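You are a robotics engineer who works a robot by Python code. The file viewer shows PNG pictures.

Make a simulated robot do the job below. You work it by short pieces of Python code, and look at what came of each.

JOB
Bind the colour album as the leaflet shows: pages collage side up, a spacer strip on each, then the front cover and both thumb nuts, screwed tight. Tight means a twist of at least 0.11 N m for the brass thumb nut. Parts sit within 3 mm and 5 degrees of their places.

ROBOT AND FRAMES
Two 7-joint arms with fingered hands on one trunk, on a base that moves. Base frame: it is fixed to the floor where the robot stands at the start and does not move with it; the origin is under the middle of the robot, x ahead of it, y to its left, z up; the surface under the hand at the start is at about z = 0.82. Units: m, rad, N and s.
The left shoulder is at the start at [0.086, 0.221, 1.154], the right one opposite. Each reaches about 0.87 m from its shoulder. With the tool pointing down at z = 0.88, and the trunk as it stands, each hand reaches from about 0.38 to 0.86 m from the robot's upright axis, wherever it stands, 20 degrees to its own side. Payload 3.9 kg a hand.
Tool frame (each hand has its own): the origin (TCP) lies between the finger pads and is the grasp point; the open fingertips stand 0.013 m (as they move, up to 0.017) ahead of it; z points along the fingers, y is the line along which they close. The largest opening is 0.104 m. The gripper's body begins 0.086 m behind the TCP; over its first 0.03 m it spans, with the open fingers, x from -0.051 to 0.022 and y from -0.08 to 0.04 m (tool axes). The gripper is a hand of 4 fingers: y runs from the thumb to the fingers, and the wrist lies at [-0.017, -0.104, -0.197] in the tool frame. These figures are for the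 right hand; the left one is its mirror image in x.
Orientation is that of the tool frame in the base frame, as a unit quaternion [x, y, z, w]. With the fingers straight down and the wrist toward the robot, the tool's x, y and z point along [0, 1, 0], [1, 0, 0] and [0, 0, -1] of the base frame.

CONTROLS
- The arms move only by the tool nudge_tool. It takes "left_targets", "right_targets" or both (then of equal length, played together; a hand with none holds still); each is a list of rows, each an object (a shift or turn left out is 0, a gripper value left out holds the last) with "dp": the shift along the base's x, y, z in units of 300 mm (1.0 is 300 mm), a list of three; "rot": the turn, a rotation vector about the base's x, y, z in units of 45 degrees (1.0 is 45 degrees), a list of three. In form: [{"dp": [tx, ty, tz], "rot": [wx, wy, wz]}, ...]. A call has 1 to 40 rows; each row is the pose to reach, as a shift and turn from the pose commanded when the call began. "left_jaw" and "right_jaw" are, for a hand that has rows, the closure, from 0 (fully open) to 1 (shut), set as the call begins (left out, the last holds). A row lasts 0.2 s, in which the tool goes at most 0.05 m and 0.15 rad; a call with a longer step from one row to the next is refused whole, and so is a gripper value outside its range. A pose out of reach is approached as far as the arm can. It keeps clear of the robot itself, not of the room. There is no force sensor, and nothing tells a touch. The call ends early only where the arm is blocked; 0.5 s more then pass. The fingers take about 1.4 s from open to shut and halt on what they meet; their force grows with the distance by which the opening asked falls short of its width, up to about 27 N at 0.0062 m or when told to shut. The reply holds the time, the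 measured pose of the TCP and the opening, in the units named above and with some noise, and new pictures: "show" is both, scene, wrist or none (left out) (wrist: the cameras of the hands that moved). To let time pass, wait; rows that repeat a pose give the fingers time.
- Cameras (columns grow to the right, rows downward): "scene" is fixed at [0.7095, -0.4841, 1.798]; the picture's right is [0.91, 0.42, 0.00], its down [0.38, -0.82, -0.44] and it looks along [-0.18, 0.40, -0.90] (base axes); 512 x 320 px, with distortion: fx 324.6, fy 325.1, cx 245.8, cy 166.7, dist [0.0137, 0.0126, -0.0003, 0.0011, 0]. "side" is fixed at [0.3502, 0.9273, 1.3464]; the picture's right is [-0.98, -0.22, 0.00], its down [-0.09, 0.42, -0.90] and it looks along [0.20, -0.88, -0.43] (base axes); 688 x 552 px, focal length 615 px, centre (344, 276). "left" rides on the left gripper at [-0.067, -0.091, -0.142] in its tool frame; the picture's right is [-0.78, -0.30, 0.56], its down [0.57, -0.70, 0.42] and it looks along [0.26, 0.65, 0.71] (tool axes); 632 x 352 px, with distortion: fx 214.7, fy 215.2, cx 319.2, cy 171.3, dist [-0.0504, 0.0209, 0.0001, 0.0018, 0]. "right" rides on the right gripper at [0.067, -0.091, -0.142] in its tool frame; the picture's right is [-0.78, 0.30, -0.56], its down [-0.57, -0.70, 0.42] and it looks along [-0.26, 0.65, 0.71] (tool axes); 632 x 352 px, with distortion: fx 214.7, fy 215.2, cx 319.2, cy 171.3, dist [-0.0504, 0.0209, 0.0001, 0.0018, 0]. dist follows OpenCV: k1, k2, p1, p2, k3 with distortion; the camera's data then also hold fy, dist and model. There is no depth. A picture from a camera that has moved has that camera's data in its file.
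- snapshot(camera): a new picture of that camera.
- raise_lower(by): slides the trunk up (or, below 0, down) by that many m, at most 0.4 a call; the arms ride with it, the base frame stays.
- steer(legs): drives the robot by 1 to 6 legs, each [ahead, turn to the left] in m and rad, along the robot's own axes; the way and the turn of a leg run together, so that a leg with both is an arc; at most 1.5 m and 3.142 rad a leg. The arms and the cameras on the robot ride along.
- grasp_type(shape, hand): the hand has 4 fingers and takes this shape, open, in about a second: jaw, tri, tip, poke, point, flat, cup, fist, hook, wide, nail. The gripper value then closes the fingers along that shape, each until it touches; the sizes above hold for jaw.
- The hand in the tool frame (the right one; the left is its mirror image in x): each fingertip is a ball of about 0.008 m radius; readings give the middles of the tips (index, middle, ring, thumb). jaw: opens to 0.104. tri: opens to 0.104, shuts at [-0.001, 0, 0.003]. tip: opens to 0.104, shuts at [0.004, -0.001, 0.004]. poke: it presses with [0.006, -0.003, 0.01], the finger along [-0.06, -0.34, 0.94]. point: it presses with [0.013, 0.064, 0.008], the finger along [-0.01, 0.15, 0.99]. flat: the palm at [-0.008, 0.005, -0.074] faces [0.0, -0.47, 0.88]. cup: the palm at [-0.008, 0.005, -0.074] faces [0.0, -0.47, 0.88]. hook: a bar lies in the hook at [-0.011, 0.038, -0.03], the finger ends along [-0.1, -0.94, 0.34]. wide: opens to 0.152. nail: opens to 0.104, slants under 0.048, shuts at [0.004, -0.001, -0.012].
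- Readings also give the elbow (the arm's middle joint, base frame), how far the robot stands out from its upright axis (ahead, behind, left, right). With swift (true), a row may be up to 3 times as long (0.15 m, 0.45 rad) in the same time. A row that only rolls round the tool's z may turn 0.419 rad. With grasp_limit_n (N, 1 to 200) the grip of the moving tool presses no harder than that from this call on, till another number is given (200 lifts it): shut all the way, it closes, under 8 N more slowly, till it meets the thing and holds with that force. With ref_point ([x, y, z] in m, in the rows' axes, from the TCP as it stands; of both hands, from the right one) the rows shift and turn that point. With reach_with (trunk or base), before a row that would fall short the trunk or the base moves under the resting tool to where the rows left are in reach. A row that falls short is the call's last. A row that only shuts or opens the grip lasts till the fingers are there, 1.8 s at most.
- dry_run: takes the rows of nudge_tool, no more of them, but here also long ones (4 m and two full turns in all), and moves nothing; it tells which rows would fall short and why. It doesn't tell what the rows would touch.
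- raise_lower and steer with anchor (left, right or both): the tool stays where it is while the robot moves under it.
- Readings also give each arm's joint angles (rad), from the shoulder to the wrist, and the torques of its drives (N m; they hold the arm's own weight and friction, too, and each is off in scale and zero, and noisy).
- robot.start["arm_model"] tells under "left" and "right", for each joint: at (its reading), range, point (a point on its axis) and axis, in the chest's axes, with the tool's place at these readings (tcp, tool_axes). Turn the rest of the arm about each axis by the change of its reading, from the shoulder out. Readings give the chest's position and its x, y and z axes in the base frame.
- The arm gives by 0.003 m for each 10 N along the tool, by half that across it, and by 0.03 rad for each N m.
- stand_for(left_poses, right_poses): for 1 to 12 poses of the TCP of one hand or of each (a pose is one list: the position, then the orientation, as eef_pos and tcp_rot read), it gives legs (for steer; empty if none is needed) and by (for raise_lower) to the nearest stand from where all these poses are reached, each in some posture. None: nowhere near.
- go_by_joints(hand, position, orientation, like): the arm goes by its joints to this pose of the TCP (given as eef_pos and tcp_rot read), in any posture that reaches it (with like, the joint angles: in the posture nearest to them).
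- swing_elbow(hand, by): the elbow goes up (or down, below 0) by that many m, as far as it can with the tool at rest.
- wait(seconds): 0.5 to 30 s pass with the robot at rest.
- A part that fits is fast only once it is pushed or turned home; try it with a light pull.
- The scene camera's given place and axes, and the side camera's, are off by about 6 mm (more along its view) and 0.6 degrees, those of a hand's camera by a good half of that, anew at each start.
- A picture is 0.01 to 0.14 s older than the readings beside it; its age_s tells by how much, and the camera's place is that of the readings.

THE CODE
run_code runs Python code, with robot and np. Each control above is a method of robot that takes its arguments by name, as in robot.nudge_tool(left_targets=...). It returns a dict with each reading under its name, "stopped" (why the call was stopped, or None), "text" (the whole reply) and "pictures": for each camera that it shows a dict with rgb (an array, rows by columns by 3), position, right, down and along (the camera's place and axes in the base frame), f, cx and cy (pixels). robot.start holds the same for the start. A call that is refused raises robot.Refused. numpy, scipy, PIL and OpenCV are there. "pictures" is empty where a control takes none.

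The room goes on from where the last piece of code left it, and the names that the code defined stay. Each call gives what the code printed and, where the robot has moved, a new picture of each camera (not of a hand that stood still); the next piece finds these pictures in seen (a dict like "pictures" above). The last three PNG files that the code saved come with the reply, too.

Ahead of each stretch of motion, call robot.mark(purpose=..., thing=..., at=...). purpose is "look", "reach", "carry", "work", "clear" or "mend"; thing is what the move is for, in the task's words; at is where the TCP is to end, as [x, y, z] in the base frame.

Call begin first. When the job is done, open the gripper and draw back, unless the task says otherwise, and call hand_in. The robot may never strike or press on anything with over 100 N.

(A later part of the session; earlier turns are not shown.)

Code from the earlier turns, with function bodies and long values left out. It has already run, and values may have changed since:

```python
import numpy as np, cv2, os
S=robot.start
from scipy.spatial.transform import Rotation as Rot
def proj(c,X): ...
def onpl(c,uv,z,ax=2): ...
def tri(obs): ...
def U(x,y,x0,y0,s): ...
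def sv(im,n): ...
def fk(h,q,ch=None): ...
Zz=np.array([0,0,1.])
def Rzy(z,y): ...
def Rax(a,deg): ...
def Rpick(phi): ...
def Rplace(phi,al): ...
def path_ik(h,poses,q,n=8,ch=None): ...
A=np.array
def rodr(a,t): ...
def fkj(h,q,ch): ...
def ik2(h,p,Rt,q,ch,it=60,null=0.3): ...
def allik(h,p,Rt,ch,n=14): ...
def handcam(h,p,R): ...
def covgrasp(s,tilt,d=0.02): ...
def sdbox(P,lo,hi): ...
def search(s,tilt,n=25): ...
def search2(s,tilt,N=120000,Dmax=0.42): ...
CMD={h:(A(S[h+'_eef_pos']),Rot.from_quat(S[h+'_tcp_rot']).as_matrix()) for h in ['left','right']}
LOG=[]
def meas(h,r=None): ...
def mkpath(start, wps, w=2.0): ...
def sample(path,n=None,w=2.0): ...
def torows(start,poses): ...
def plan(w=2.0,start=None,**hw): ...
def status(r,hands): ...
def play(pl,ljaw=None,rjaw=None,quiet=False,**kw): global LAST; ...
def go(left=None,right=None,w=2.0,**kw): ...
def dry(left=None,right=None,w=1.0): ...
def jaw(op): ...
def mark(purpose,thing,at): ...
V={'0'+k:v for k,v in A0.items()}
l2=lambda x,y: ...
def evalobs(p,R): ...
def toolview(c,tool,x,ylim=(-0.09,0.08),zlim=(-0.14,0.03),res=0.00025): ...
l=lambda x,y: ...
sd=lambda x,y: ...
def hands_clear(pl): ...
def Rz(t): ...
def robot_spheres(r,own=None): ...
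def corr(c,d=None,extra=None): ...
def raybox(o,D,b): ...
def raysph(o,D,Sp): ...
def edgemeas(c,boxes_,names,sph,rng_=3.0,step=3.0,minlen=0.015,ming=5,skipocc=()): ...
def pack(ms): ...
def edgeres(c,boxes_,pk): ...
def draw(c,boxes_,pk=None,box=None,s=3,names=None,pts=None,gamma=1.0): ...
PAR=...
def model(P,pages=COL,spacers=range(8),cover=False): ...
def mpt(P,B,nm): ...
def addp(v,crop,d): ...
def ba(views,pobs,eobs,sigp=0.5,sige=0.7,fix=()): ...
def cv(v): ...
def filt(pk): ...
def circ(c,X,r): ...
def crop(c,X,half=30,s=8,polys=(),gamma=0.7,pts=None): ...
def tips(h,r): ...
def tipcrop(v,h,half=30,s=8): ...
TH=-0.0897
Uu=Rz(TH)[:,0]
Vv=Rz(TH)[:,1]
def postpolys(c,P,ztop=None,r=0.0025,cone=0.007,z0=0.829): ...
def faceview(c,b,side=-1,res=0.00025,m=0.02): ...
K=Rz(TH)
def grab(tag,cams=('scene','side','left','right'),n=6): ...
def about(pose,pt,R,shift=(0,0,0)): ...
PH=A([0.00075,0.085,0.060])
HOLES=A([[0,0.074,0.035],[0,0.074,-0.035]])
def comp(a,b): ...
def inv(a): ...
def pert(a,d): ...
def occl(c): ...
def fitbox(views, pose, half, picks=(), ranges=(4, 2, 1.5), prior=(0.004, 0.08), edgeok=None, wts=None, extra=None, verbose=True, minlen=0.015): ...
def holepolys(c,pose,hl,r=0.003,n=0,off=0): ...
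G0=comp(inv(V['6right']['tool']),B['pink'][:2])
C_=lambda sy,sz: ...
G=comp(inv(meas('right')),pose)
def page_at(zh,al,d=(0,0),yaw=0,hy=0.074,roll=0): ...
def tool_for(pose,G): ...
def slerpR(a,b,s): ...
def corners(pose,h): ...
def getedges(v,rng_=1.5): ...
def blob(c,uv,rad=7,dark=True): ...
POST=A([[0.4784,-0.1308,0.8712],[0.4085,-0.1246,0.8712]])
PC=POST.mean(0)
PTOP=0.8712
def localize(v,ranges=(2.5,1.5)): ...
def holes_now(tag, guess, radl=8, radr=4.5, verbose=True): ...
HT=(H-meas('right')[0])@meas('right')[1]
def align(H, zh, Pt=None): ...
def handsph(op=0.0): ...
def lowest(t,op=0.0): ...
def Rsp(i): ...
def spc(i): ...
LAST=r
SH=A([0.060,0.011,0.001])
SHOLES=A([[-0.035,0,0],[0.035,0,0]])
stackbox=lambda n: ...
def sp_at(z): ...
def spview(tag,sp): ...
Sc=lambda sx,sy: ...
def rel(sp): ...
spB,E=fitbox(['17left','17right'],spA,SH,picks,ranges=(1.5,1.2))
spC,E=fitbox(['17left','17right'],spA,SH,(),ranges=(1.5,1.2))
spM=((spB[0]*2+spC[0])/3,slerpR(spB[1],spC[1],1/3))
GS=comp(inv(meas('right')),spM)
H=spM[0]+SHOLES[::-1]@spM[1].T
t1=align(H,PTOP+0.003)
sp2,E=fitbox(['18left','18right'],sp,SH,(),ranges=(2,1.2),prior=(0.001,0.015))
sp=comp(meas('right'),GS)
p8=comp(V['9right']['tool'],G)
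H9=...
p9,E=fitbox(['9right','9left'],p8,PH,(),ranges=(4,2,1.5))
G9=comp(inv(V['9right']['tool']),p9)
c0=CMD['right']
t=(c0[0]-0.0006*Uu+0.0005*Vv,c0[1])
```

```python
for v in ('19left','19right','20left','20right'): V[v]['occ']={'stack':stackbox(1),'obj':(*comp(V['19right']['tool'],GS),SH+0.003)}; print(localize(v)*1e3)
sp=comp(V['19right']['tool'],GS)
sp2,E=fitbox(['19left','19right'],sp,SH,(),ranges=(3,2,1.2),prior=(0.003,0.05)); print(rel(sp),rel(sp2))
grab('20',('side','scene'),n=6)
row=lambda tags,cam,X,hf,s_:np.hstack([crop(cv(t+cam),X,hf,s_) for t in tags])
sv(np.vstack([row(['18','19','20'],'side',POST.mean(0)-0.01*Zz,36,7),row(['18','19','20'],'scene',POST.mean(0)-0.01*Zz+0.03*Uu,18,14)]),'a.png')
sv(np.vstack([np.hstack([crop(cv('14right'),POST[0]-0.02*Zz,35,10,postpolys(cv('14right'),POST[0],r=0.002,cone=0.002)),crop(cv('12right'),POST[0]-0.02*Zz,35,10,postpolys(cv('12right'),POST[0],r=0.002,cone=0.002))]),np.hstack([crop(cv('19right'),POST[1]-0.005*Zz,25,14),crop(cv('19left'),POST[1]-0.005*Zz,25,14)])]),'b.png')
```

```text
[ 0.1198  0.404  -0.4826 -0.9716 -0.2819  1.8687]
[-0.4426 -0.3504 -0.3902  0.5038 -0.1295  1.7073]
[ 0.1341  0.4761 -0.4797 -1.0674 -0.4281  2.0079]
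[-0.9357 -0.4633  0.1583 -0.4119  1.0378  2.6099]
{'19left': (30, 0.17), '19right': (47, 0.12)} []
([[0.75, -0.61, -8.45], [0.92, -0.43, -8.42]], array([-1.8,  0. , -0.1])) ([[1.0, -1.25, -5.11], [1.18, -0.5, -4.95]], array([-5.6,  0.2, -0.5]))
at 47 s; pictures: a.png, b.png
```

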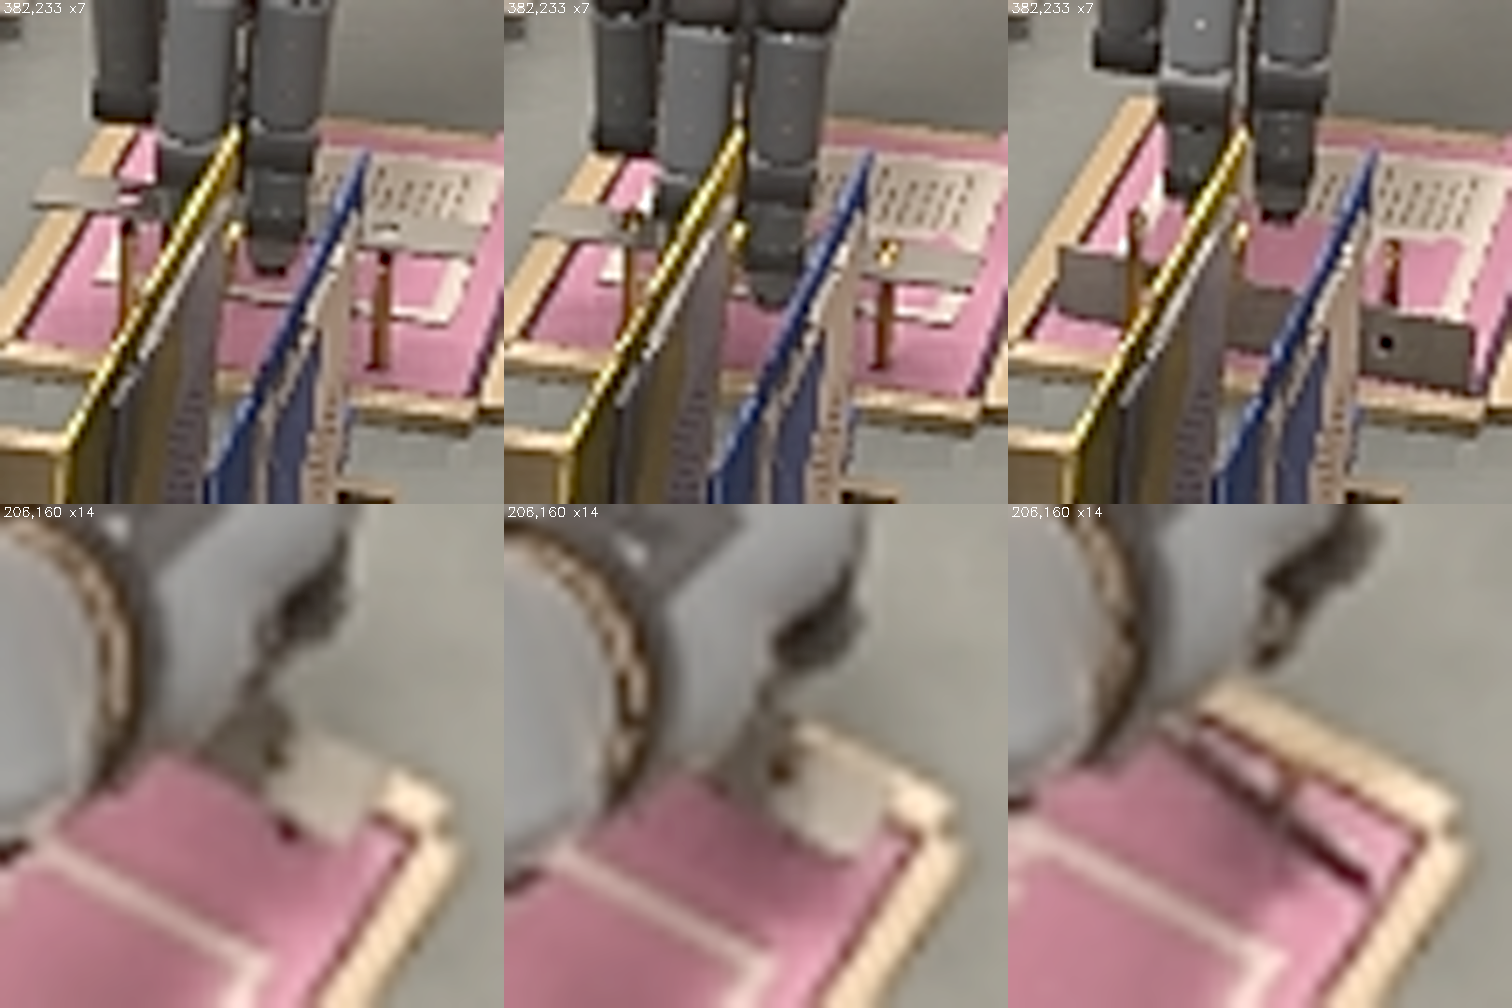

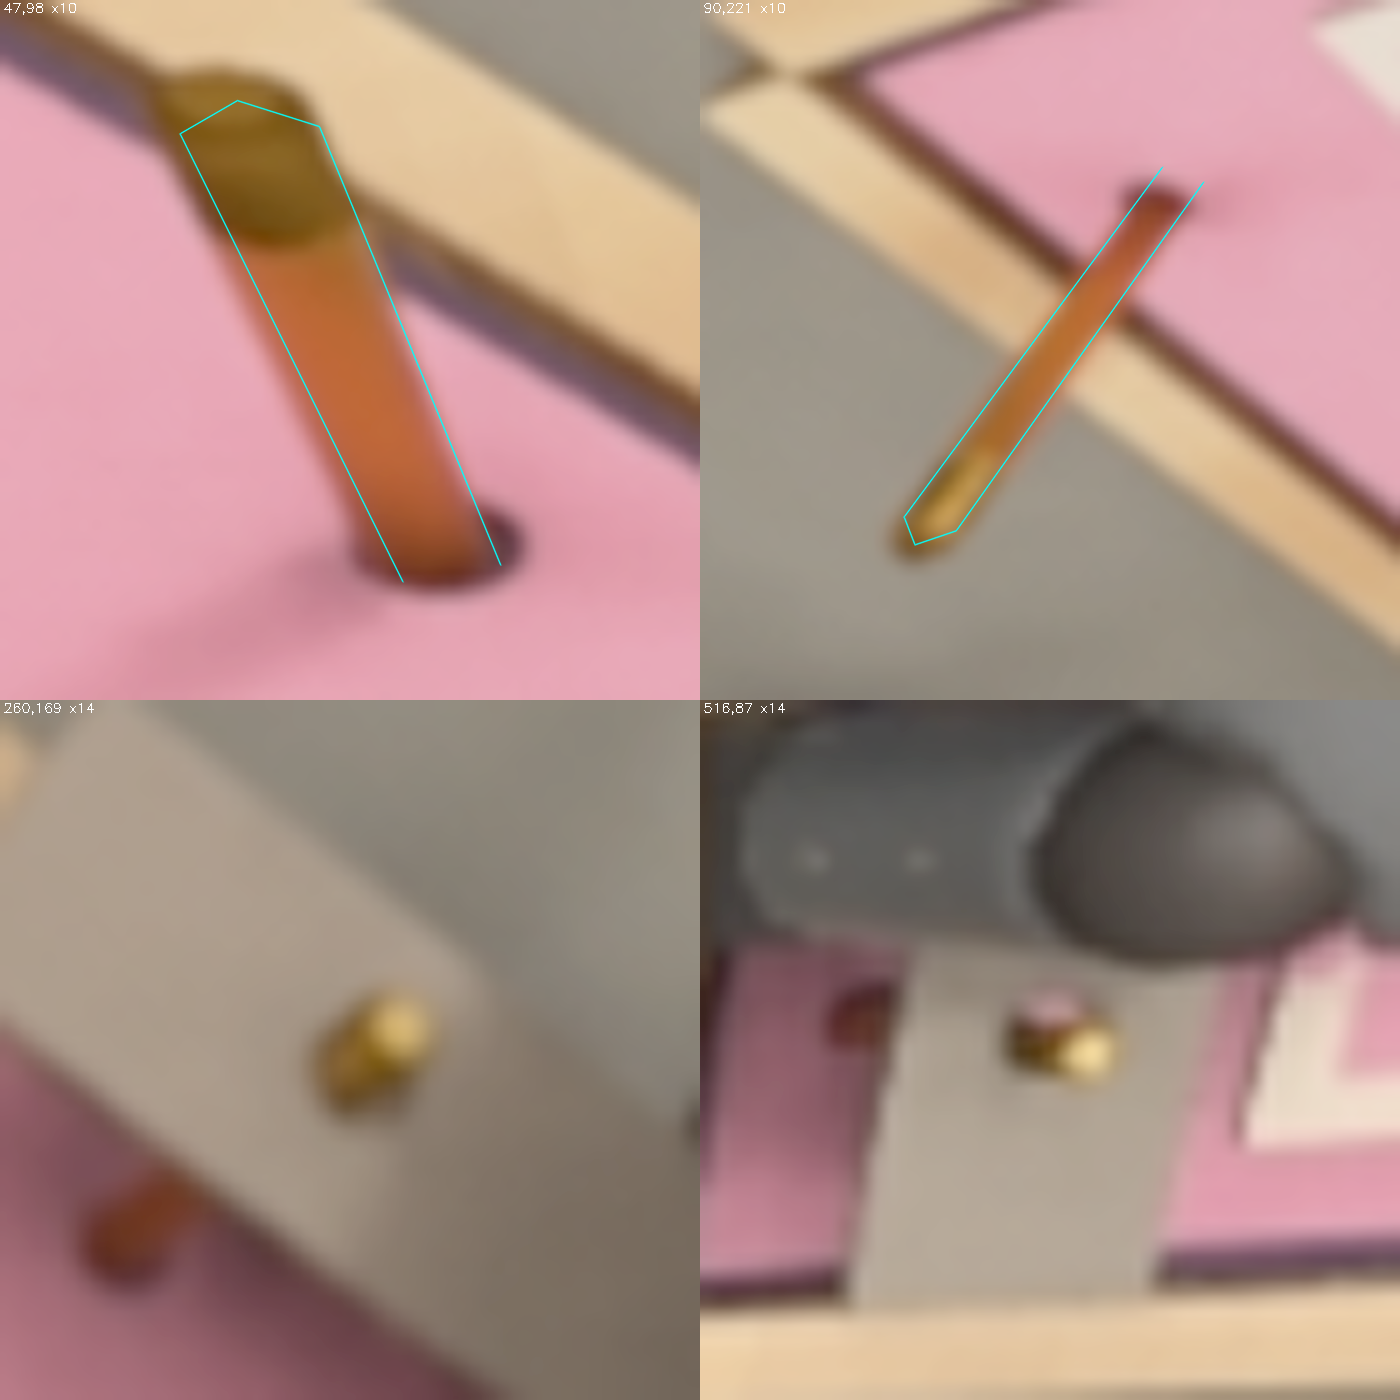

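```python
Rst=Rz(TH+np.radians(-6))@Rax([1,0,0],90)
st0=(A([PC[0],PC[1],0.844]),Rst)   # local y = up
Sc2=lambda sx,sy,sz:A([sx*SH[0],sy*SH[1],sz*SH[2]])
picks=[('20side',Sc2(1,1,0),U(1058-1008,247,382,233,7)),('20side',Sc2(-1,1,0),U(1472-1008,324,382,233,7)),('20side',SHOLES[0],U(1386-1008,343,382,233,7)),
('20left',Sc2(-1,1,0),U(281,578,466,14,5)),('20left',Sc2(1,1,0),U(475,70,466,14,5)),('20left',Sc2(-1,-1,-1),U(235,575,466,14,5)),('20right',Sc2(-1,1,0),U(860-700,112,218,163,5))]
st,E=fitbox(['20left','20right','20side'],st0,SH,picks,ranges=(),extra=lambda q:[(q[0][2]-0.844)/0.001])
print(st[0],st[1],np.degrees(np.arctan2(st[1][1,0],st[1][0,0])-TH),(st[0]-PC)@K)
sv(np.hstack([draw(cv('20left'),{'o':(*st,SH)},box=(490,10,600,145),s=6),draw(cv('20right'),{'o':(*st,SH)},box=(225,165,335,300),s=6,gamma=0.7)]),'a.png')
```

```text
{} [[-0.5, 0.1], [0.6, 0.1], [-0.4, 0.4], [0.3, 1.0], [0.1, -0.0], [0.2, -0.7], [0.3, -0.2]]
[ 0.4428 -0.1255  0.8422] [[ 0.9724 -0.003  -0.2332]
 [-0.233  -0.0564 -0.9708]
 [-0.0102  0.9984 -0.0556]] -8.332864329069977 [-0.0008  0.0021 -0.029 ]
at 47 s; pictures: a.png
```

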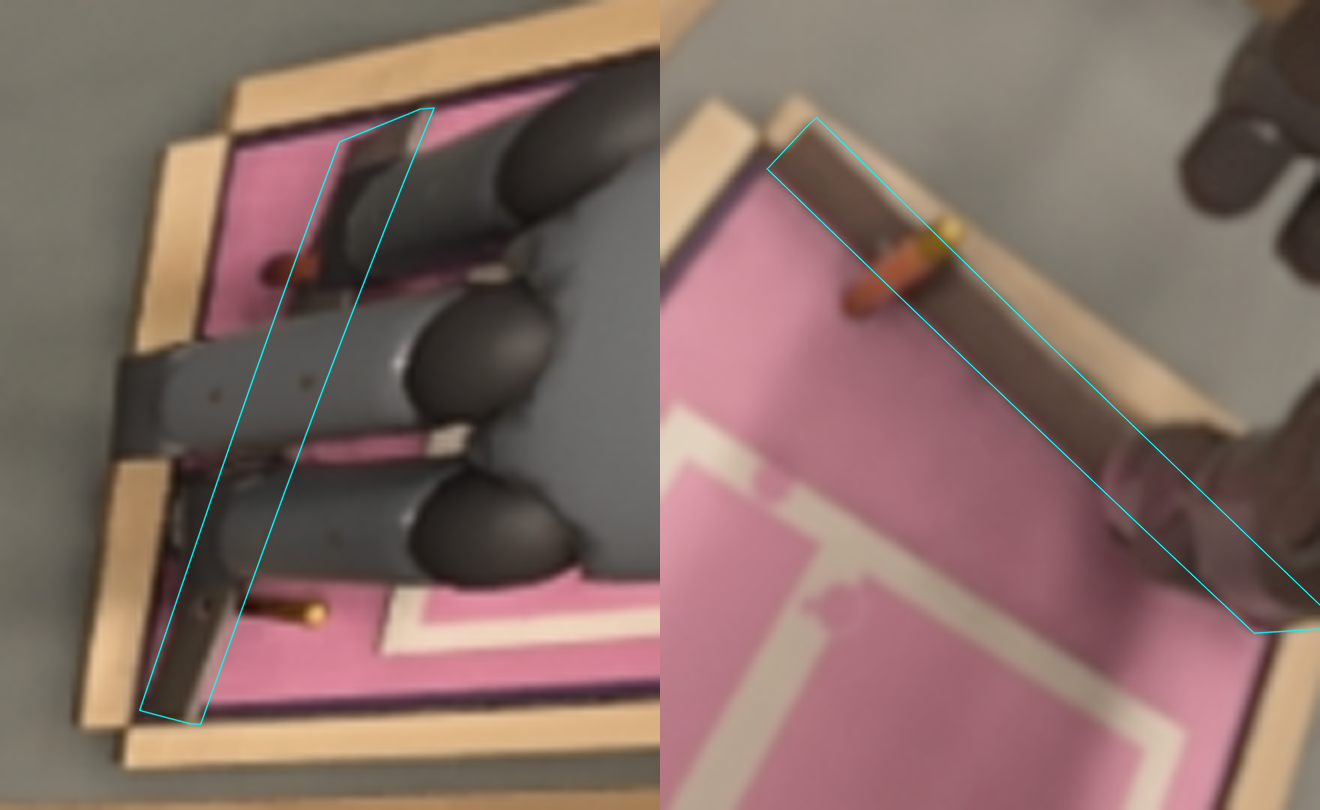

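```python
Rm=Rzy(-Zz,Rz(TH+np.radians(-8.3))[:,1]); gm=A([0.4428,-0.1258,0.8503])
mark('mend','spacer strip',gm)
go(right=[(gm+[0,0,0.02],Rm,0.012,0.08),(gm,Rm,0.01)],rjaw=jaw(0.016),w=1.5)
play({'right':[CMD['right']]},rjaw=1.0,grasp_limit_n=10); print(LAST['right_fingertips'])
go(right=[(gm+[0,0,0.012],Rm,0.008),(gm+[0,0,0.05],Rm,0.02)],w=1); print(LAST['right_fingertips'])
grab('21',('left','right','side'),n=4)
sv(np.hstack([crop(cv('21left'),meas('right')[0],70,4),crop(cv('21right'),meas('right')[0],70,4),crop(cv('21side'),meas('right')[0],40,7)]),'a.png')
```

```text
right t=48.4 p [ 0.4433 -0.1249  0.8484] err mm [ 0.5  0.9 -1.9] mrad [0. 4. 4.] open 0.0162 q [ 0.58  1.11 -1.19  1.99  1.28 -0.61 -0.48] chz 1.3074 
right t=50.1 p [ 0.4432 -0.125   0.8486] err mm [ 0.4  0.8 -1.7] mrad [2. 4. 4.] open 0.0 q [ 0.58  1.11 -1.19  1.99  1.28 -0.61 -0.48] chz 1.3074 
[[0.0077, 0.0052, 0.0048], [-0.0107, 0.0055, 0.0041], [-0.0299, -0.0071, -0.0596], [0.0002, -0.0086, 0.002]]
right t=51.5 p [ 0.4429 -0.1252  0.9001] err mm [ 0.1  0.6 -0.2] mrad [0. 2. 4.] open 0.0 q [ 0.61  1.2  -1.13  2.12  1.32 -0.67 -0.42] chz 1.3073 
[[0.0077, 0.0052, 0.0048], [-0.0111, 0.0055, 0.0036], [-0.0299, -0.0048, -0.064], [0.0002, -0.0086, 0.002]]
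at 51 s; pictures: scene, right, side, a.png
```

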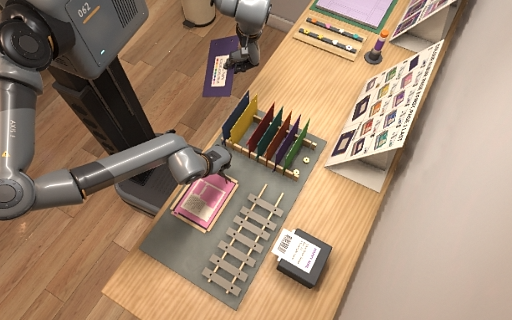

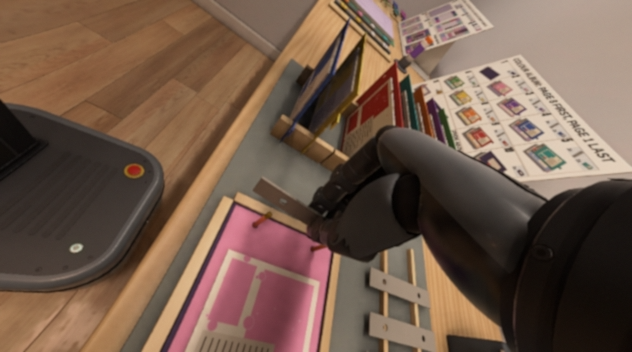

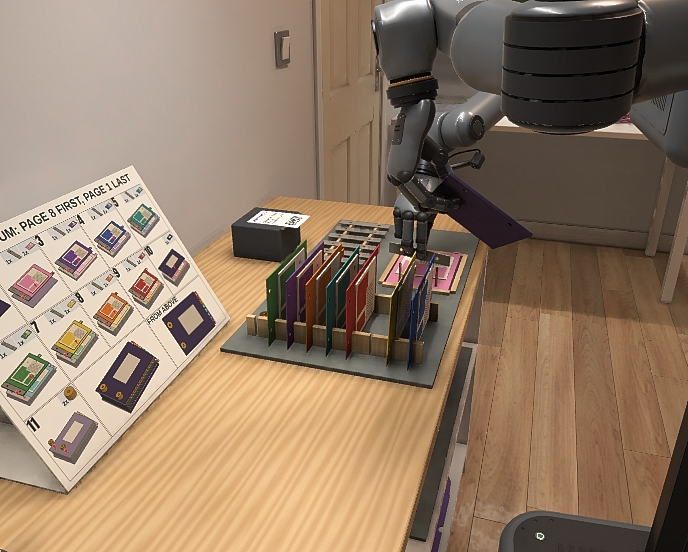

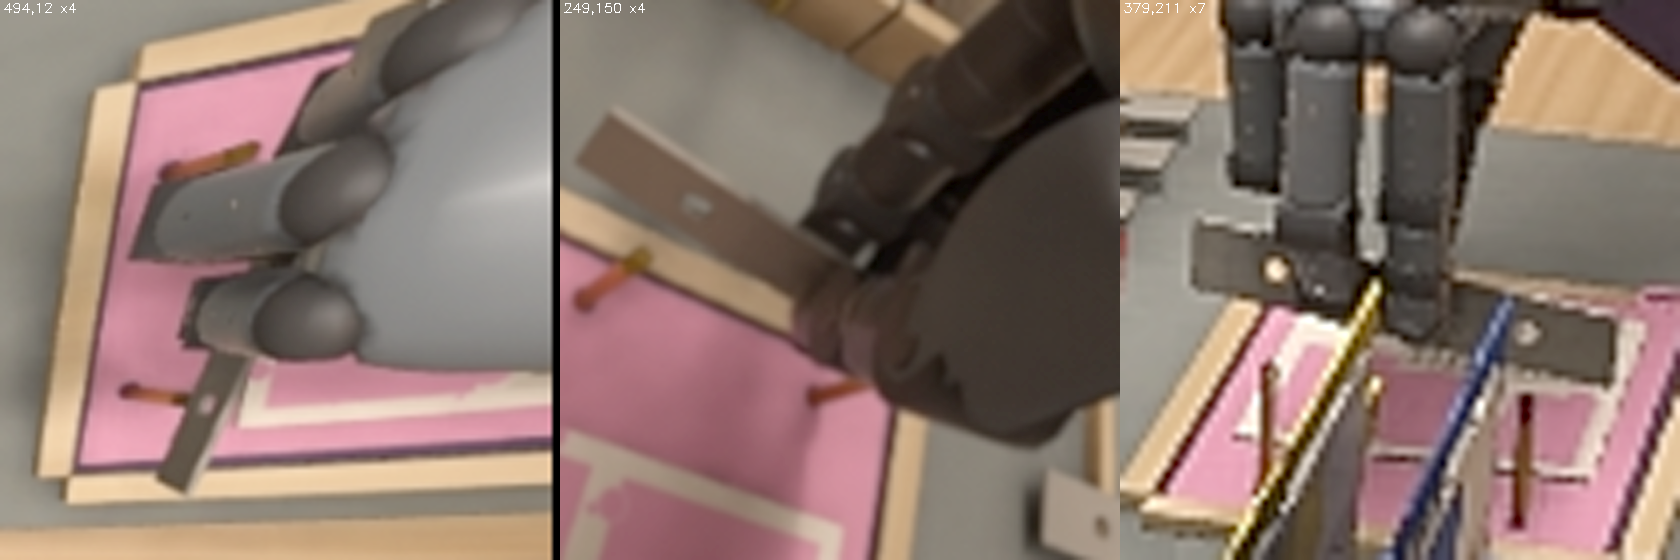

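```python
for v in ('21left','21right'): V[v]['occ']={'stack':stackbox(1),'obj':(meas('right')[0],K,A([0.065,0.015,0.02]))}; localize(v)
g=(meas('right')[0]+[0,0,-0.005],Rz(TH+np.radians(-8.3))@Rax([1,0,0],90))
picks=[('21side',Sc2(1,1,0),U(1196-1120,222,379,211,7)),('21side',Sc2(1,-1,0),U(1190-1120,287,379,211,7)),('21side',SHOLES[1],U(1275-1120,269,379,211,7)),('21side',SHOLES[0],U(1528-1120,332,379,211,7)),('21side',Sc2(-1,-1,0),U(1613-1120,386,379,211,7)),
('21left',Sc2(-1,1,0),U(184,492,494,12,4)),('21left',Sc2(-1,-1,-1),U(157,481,494,12,4)),('21left',SHOLES[0],U(206,404,494,12,4)),('21right',Sc2(-1,1,0),U(612-560,109,249,150,4)),('21right',Sc2(-1,-1,1),U(576-560,160,249,150,4)),('21right',SHOLES[0],U(696-560,204,249,150,4))]
st,E=fitbox(['21left','21right'],g,SH,picks,ranges=(),prior=(0.005,0.2))
Gm=comp(inv(meas('right')),st); print(Gm)
lam=32
Rl=Rz(PAR['sa0'])@Rax([1,0,0],90+lam)     # local y (up) leans to -v
edge=spc(0)+0.0095*Vv; edge[2]=0.8362+0.001
tl=tool_for((edge+Rl[:,1]*0.011,Rl),Gm); print(tl[0],tl[1][:,2],lowest(tl),(tl[0]+A(LAST['right_fingertips'])@tl[1].T-edge)@K)
```

```text
{} [[-0.5, -0.7], [0.0, 0.2], [0.2, 0.6], [-0.7, -0.3], [-0.4, 0.2], [0.4, 1.2], [-1.4, 0.3], [0.5, 0.5], [0.8, -0.4], [-0.9, 1.0], [0.5, 0.2]]
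(array([-0.0012, -0.0011,  0.0067]), array([[-0.9986,  0.0411,  0.0333],
       [-0.0292,  0.0968, -0.9949],
       [-0.0441, -0.9945, -0.0955]]))
[ 0.626  -0.1015  0.8525] [ 0.0111  0.6095 -0.7927] (np.float64(0.8356605910486103), 3) [[-0.009  -0.0024  0.0148]
 [ 0.0098 -0.002   0.0156]
 [ 0.0319 -0.0503  0.0626]
 [-0.001  -0.0147  0.0085]]
at 51 s; pictures: none, as the robot has not moved
```

```python
c0=CMD['right']; mark('mend','spacer strip',tl[0])
go(right=[(A([0.6,-0.115,0.895]),tl[1]),(tl[0]+[0,0,0.015],tl[1],0.025),(*tl,0.007)],w=2)
play({'right':[CMD['right']]},rjaw=jaw(0.012))
grab('22',('right',),n=3)
go(right=[(tl[0]-0.016*Vv+0.007*Zz,tl[1],0.006),(spc(0)+[0,0,0.04]-0.012*Vv,slerpR(tl[1],Rsp(0),0.3),0.012),(spc(0)+[0,0,0.035],Rsp(0),0.012)],w=1)
grab('23',('right','scene'),n=5)
sv(np.hstack([crop(cv('22right'),spc(0),90,4),crop(cv('23right'),spc(0),90,4)]),'a.png')
```

```text
right t=53.6 p [ 0.6126 -0.1037  0.88  ] err mm [-13.4  -2.2  27.5] mrad [-4. -0. -2.] open 0.0 q [ 0.9   0.34 -0.34  0.36  1.94 -1.47 -1.88] chz 1.3073 
right t=55.0 p [ 0.614  -0.1066  0.8811] err mm [-12.   -5.1  28.6] mrad [-2. -0. -2.] open 0.0127 q [ 0.9   0.34 -0.35  0.36  1.95 -1.47 -1.88] chz 1.3073 
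right t=57.2 p [ 0.6164 -0.1069  0.9001] err mm [-10.5  -4.8  27.9] mrad [-2.  0.  3.] open 0.0129 q [ 0.72  0.51 -0.62  1.25  1.35 -1.25 -1.03] chz 1.3068
at 57 s; pictures: scene, right, side, a.png
```

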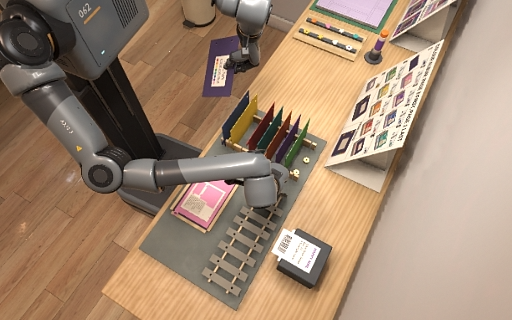

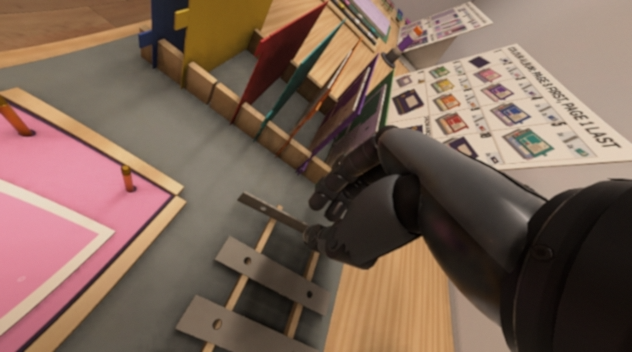

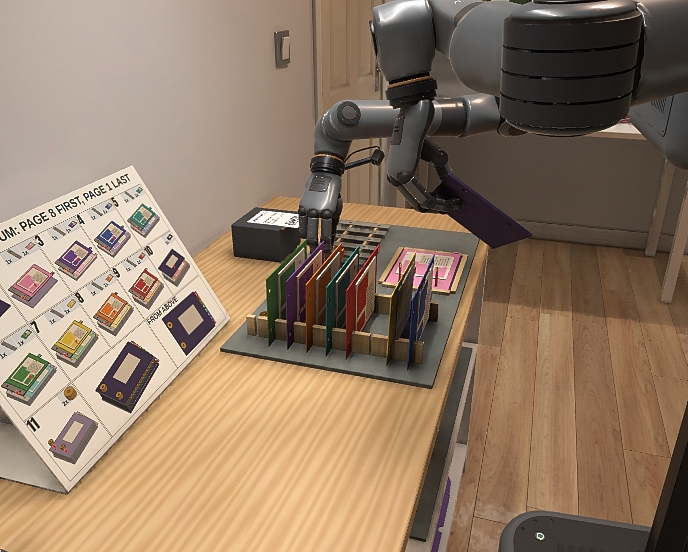

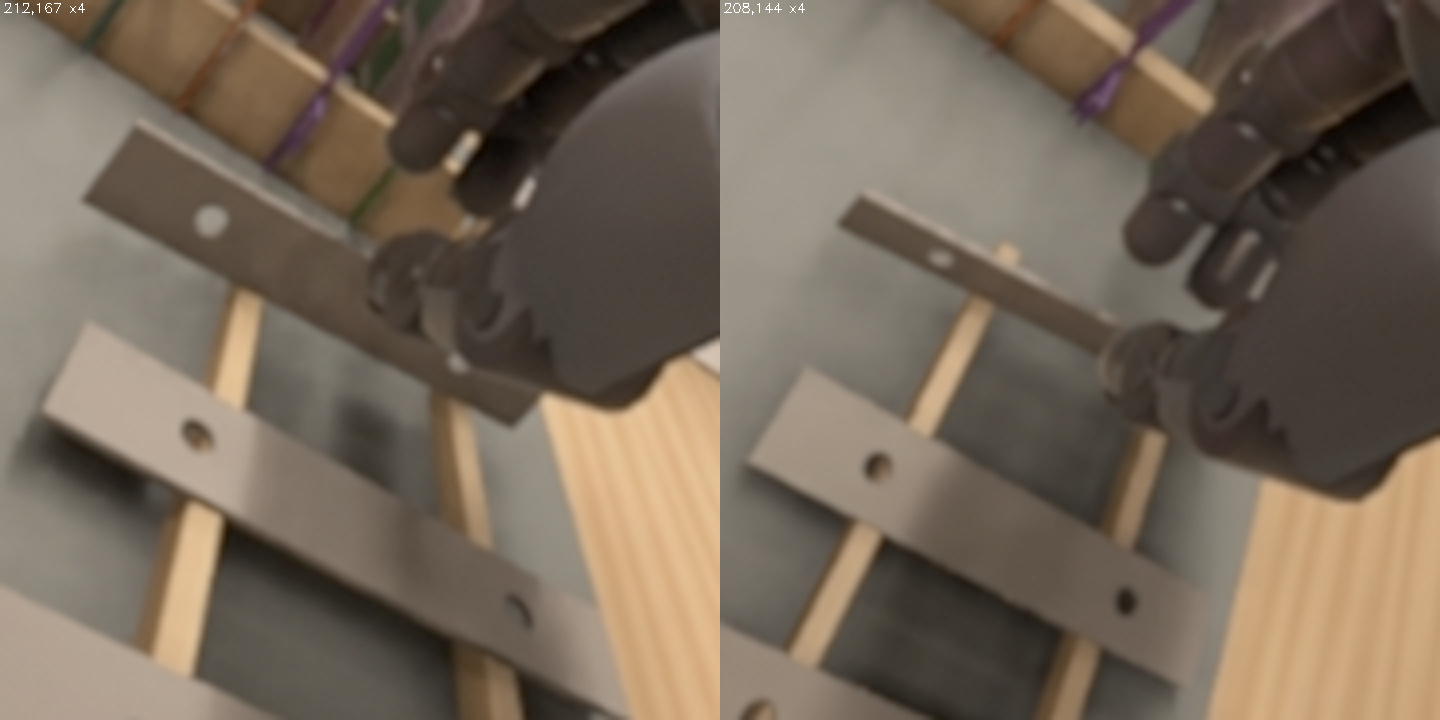

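```python
print(LOG[-3]['text'][:400]); print([ (k,LOG[-3][k]) for k in LOG[-3] if k not in S and k!='pictures'])
CMD['right']=meas('right')
_play=play
def play(pl,**kw):
    r=_play(pl,**kw)
    for h in pl:
        p,R=meas(h,r)
        if np.linalg.norm(p-CMD[h][0])>0.007 or Rot.from_matrix(R@CMD[h][1].T).magnitude()>0.04:
            print(r['text']); CMD[h]=(p,R); raise RuntimeError('fell short')
    return r
def check(left=None,right=None,w=2.0):
    args={}; pl=plan(w=w,left=left,right=right)
    for h,ps in pl.items():
        idx=np.unique(np.linspace(0,len(ps)-1,min(40,len(ps))).round().astype(int)); args[h+'_targets']=torows(CMD[h],[ps[i] for i in idx])
    t=robot.dry_run(**args)['text']
    if not t.startswith('every row is in reach'): print(t); raise RuntimeError('not in reach')
def go(left=None,right=None,w=2.0,chk=True,**kw):
    if chk: check(left,right,w)
    return play(plan(w=w,left=left,right=right),**kw)
V['23right']['occ']={'stack':stackbox(1),'obj':(spc(0)+[0,0,0.01],K,A([0.07,0.015,0.015]))}; print(localize('23right')*1e3)
c=cv('23right')
print('bottom near',(onpl(c,U(838-720,222,208,144,4),0.8362)-spc(0))@K*1e3,'top near',(onpl(c,U(864-720,190,208,144,4),0.8582)-spc(0))@K*1e3,'top mid',(onpl(c,U(1110-720,317,208,144,4),0.8582)-spc(0))@K*1e3,'bottom mid',(onpl(c,U(1095-720,355,208,144,4),0.8362)-spc(0))@K*1e3)
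print('rail end',(onpl(c,U(1007-720,243,208,144,4),0.8362)-spc(0))@K*1e3, 's2',(spc(1)-spc(0))@K*1e3)
sv(crop(cv('23scene'),spc(0),30,12),'a.png')
```

```text
t: 53.6
left_eef_pos: [0.3827, 0.1086, 1.0828]
left_tcp_rot: [0.434, 0.807, -0.277, -0.288]
left_opening: 0.0
left_shape: jaw
left_fingertips: [[-0.0073, 0.006, 0.0039], [0.0109, 0.0062, 0.0026], [0.0296, 0.0061, 0.0002], [-0.0006, -0.0074, 0.003]]
left_joint angles: [1.107, 1.096, -1.044, 2.234, 1.703, -1.791, 1.874]
left_joint torques: [13.78, 6.04, 8.96, 2.97, -0.44, -0.46, 0.48]
left_elbow: [0
[('right hand out of reach, approached as far as the arm can', 'row 8 (row 8: the arm is stretched; short by 0.014 m and 0.0 rad)'), ("right joints allow a turn about the tool's z of", [0.0, 0.0])]
[ 0.9027  0.0563 -0.2598  2.4549  1.0263 -0.8113]
bottom near [[-71.8032  -1.9442  -0.981 ]] top near [[-72.113   -2.1894  21.019 ]] top mid [[-4.5725  5.133  21.019 ]] bottom mid [[ 4.7016  5.0145 -0.981 ]]
rail end [[-31.6067  18.8929  -0.981 ]] s2 [ -0.7134 -46.6146   0.    ]
at 57 s; pictures: a.png
```

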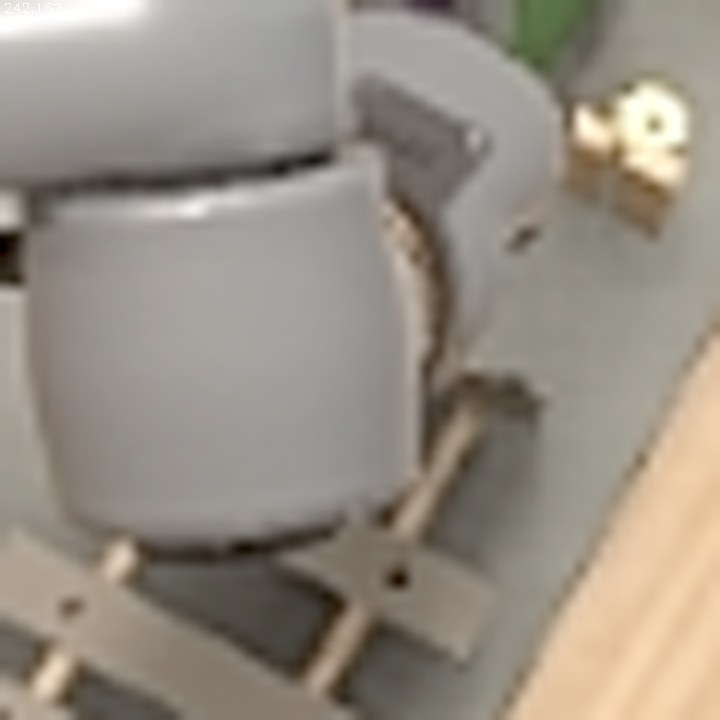

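```python
Rt=Rzy(-Zz,Rz(TH+np.radians(5.6))[:,1]); b0=spc(0)-0.009*Uu; b0[2]=0.860
mark('mend','spacer strip',b0-0.016*Vv)
go(right=[(b0-0.005*Vv+0.02*Zz,Rt,0.007),(b0-0.005*Vv,Rt,0.01),(b0-0.016*Vv,Rt,0.003)],rjaw=jaw(0.028),w=1)
grab('24',('right',),n=5)
sv(crop(cv('24right'),spc(0),90,6),'a.png')
```

```text
right t=59.5 p [ 0.6158 -0.1173  0.8578] err mm [-0.7 -0.1 -2.2] mrad [-0.  2. -8.] open 0.0281 q [ 0.75  0.45 -0.63  1.06  1.39 -1.25 -1.24] chz 1.3068
at 60 s; pictures: scene, right, side, a.png
```

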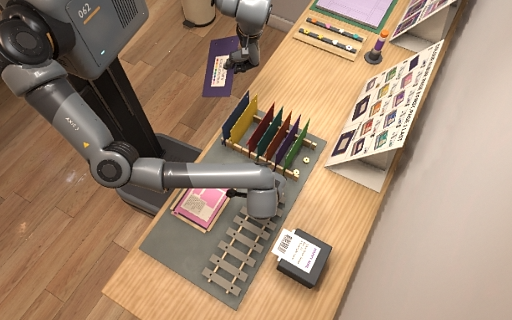

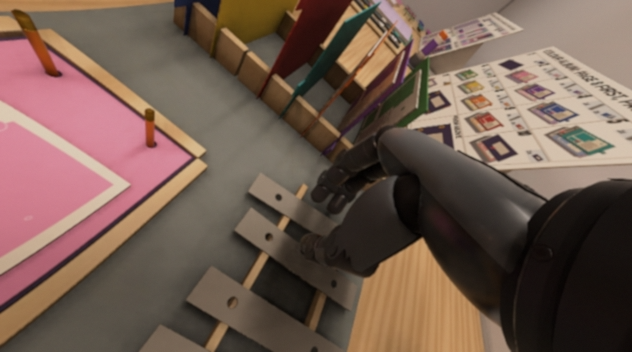

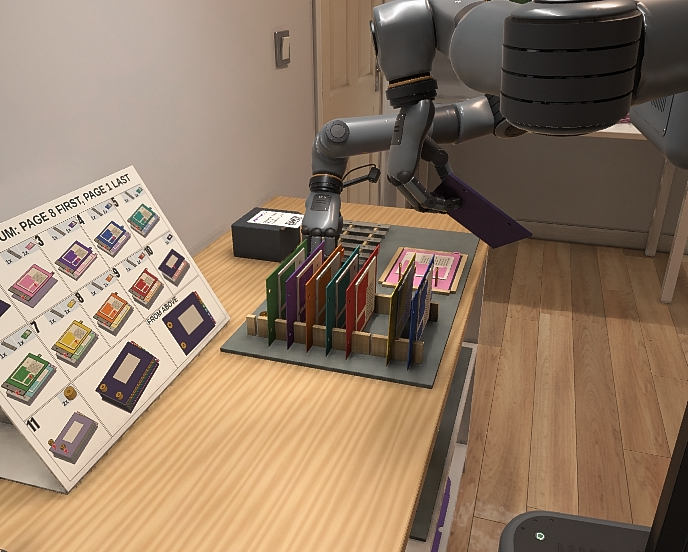

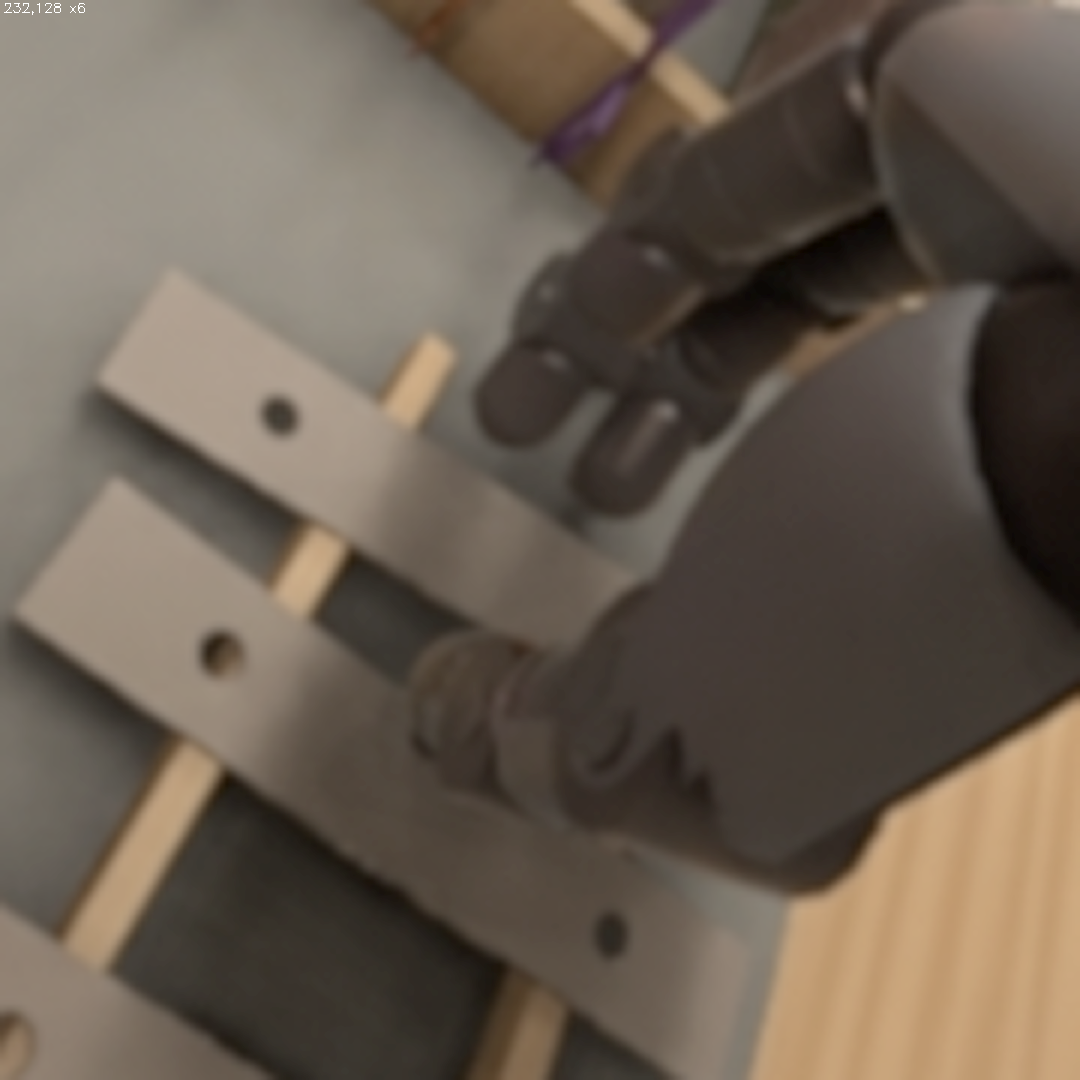

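```python
V['24right']['occ']={'stack':stackbox(1),'obj':(spc(0)-0.008*Vv-0.01*Uu,K,A([0.07,0.018,0.003]))}; print(localize('24right')*1e3)
flat=lambda q:[(q[0][2]-(PAR['sz']-0.001))/0.0001,q[1][2,0]/0.001,q[1][2,1]/0.001]
picks=[('24right',Sc(-1,1),U(172,266,232,128,6)),('24right',Sc(-1,-1),U(98,382,232,128,6)),('24right',SHOLES[0]+[0,0,0.0005],U(280,415,232,128,6))]
s0,E=fitbox(['24right'],(spc(0)-0.008*Vv-0.012*Uu,Rz(TH+0.1)),SH,picks,ranges=(2,1.5),extra=flat,prior=(0.01,0.2))
print((s0[0]-spc(0))@K*1e3,np.degrees(np.arctan2(s0[1][1,0],s0[1][0,0])-TH))
sv(draw(cv('24right'),{'obj':(*s0,SH),'s1':model(PAR)['s1']},E['24right'],box=(225,160,375,310),s=6,gamma=0.7),'a.png')
```

```text
[ 0.5341  0.9752  0.035   0.9492  0.6963 -1.2639]
{'24right': (52, 0.33)} [[-0.1, 0.0], [-0.0, -0.2], [0.2, 0.2]]
[-10.8263  -8.588   -0.0108] 6.215969161942339
at 60 s; pictures: a.png
```

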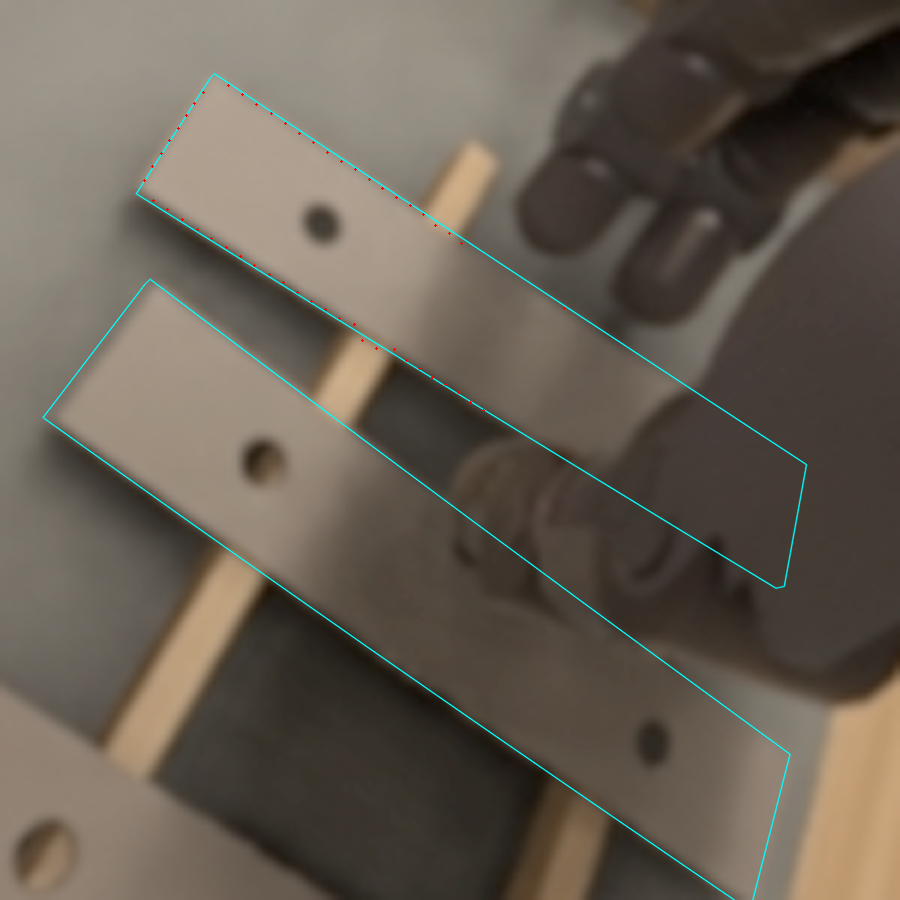

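```python
Rt=Rzy(-Zz,s0[1][:,1]); b1=spc(0)-0.008*Uu-0.003*Vv; b1[2]=0.8435
mark('reach','spacer strip',b1)
go(right=[(b1-0.002*Vv+0.011*Zz,Rt,0.006),(b1-0.0015*Vv+0.005*Zz,Rt,0.004),(b1,Rt,0.003)],w=1)
print((tips('right',LAST)-spc(0))@K*1e3,LAST['right_fingertips'])
grab('25',('right',),n=4)
sv(draw(cv('25right'),{'obj':(*s0,SH),'s1':model(PAR)['s1']},box=(205,150,375,320),s=6,gamma=0.7),'a.png')
```

```text
right t=61.2 p [ 0.6168 -0.1038  0.8415] err mm [-1.9  0.5 -2. ] mrad [ 2.  2. -1.] open 0.0281 q [ 0.78  0.39 -0.65  0.95  1.39 -1.23 -1.3 ] chz 1.3068 
[[-21.484   18.847    0.5828]
 [ -1.4443  21.4163   0.4436]
 [ 21.3724  -6.2083  58.4444]
 [ -7.2108 -24.7732   1.3734]] [[0.0092, 0.0226, 0.0038], [-0.011, 0.023, 0.0039], [-0.0306, -0.0068, -0.0542], [-0.0003, -0.0223, 0.0029]]
at 61 s; pictures: scene, right, side, a.png
```

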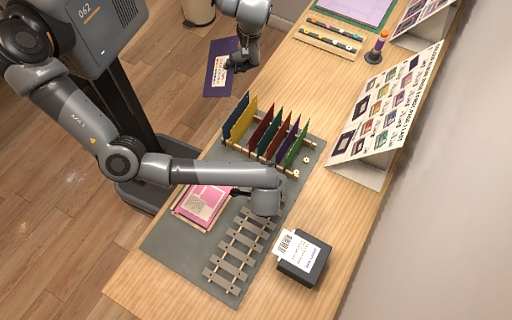

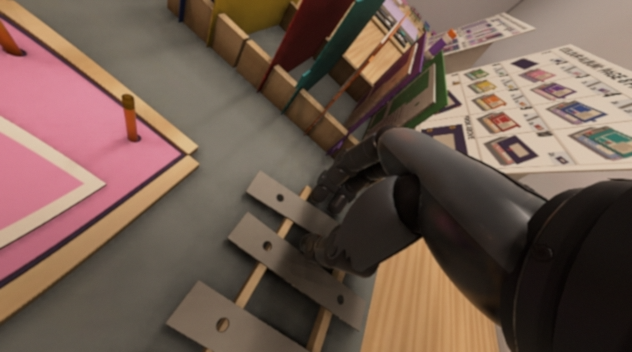

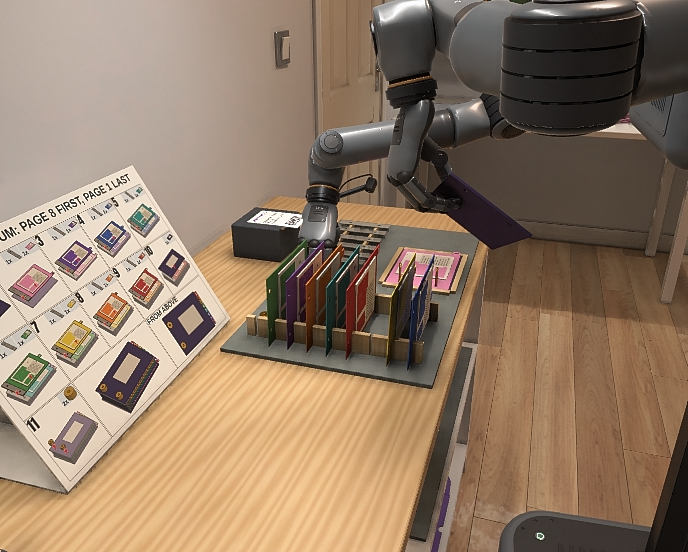

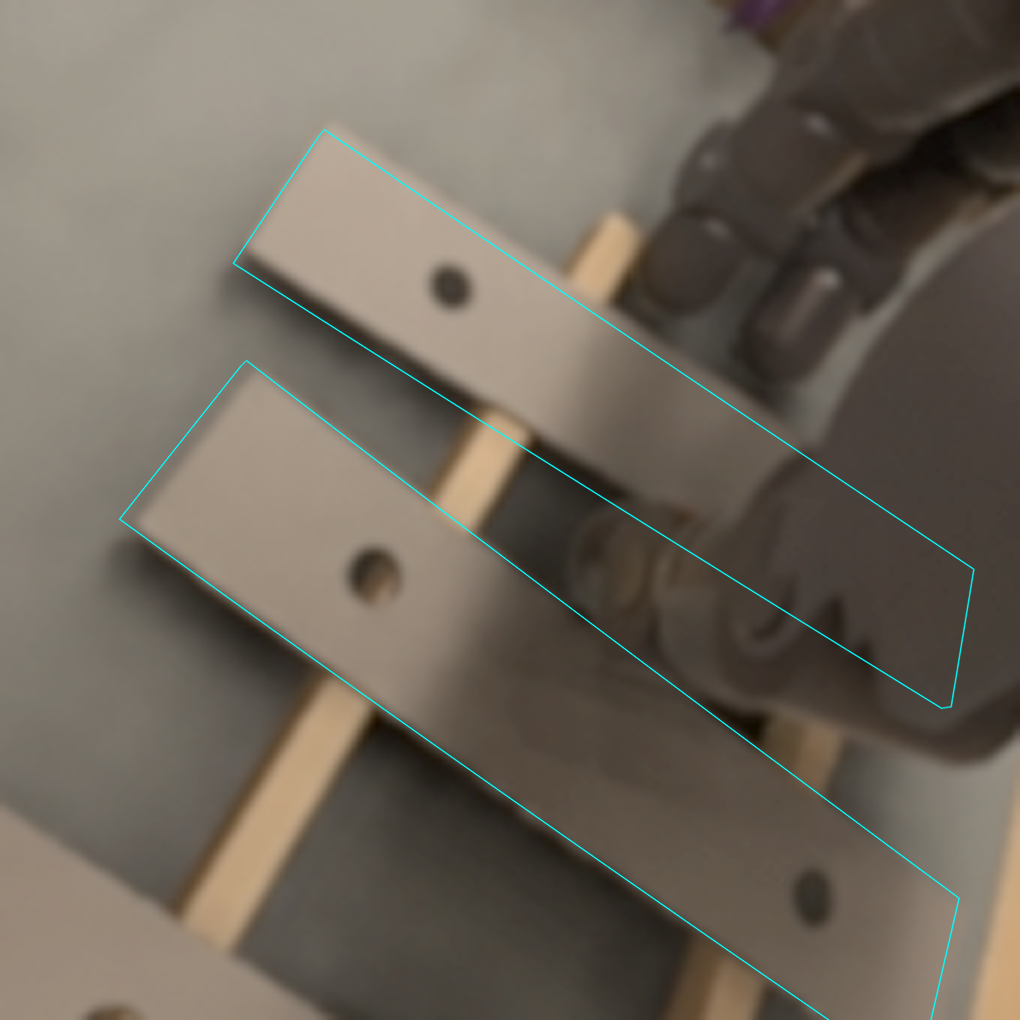

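```python
c0=CMD['right']
go(right=[(c0[0]+0.0015*Zz+0.002*Uu,c0[1])],w=1,rjaw=1.0,grasp_limit_n=6)
print(LAST['right_fingertips'])
if LAST['right_opening']>0.019: play({'right':[CMD['right']]*2}); print(LAST['right_fingertips'])
c0=CMD['right']; mark('carry','spacer strip',c0[0]+[0,0,0.03])
go(right=[(c0[0]+0.008*Zz,c0[1],0.008),(c0[0]+0.04*Zz-0.012*Vv-0.025*Uu,c0[1],0.018)],w=1)
print(LAST['right_fingertips'])
grab('26',('right',),n=6)
sp=comp(meas('right'),GS)
sv(draw(cv('26right'),{'obj':(*sp,SH)},box=(230,150,360,270),s=8,gamma=0.7),'a.png')
```

```text
right t=62.1 p [ 0.6193 -0.1046  0.8426] err mm [-1.4 -0.1 -2.4] mrad [ 2.  2. -1.] open 0.0193 q [ 0.79  0.39 -0.65  0.94  1.39 -1.23 -1.3 ] chz 1.3068 
[[0.0078, 0.0153, 0.0039], [-0.0109, 0.016, 0.0038], [-0.0306, -0.0068, -0.0542], [0.0001, -0.0214, 0.0028]]
right t=63.0 p [ 0.6191 -0.1053  0.8432] err mm [-1.6 -0.8 -1.8] mrad [ 2.  2. -1.] open 0.0176 q [ 0.79  0.39 -0.65  0.93  1.4  -1.23 -1.3 ] chz 1.3068 
[[0.0078, 0.0153, 0.0039], [-0.0109, 0.016, 0.0038], [-0.0293, -0.0079, -0.0609], [-0.0006, -0.0184, 0.003]]
right t=64.5 p [ 0.5932 -0.1133  0.8836] err mm [-1.5  0.9 -1.4] mrad [-4. -0. -3.] open 0.0001 q [ 0.67  0.52 -0.61  1.29  1.37 -1.29 -1.13] chz 1.3068 
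[[0.007, 0.0039, 0.0044], [-0.0109, 0.0056, 0.0033], [-0.0302, -0.0069, -0.0543], [0.0002, -0.0089, 0.0023]]
at 64 s; pictures: scene, right, side, a.png
```

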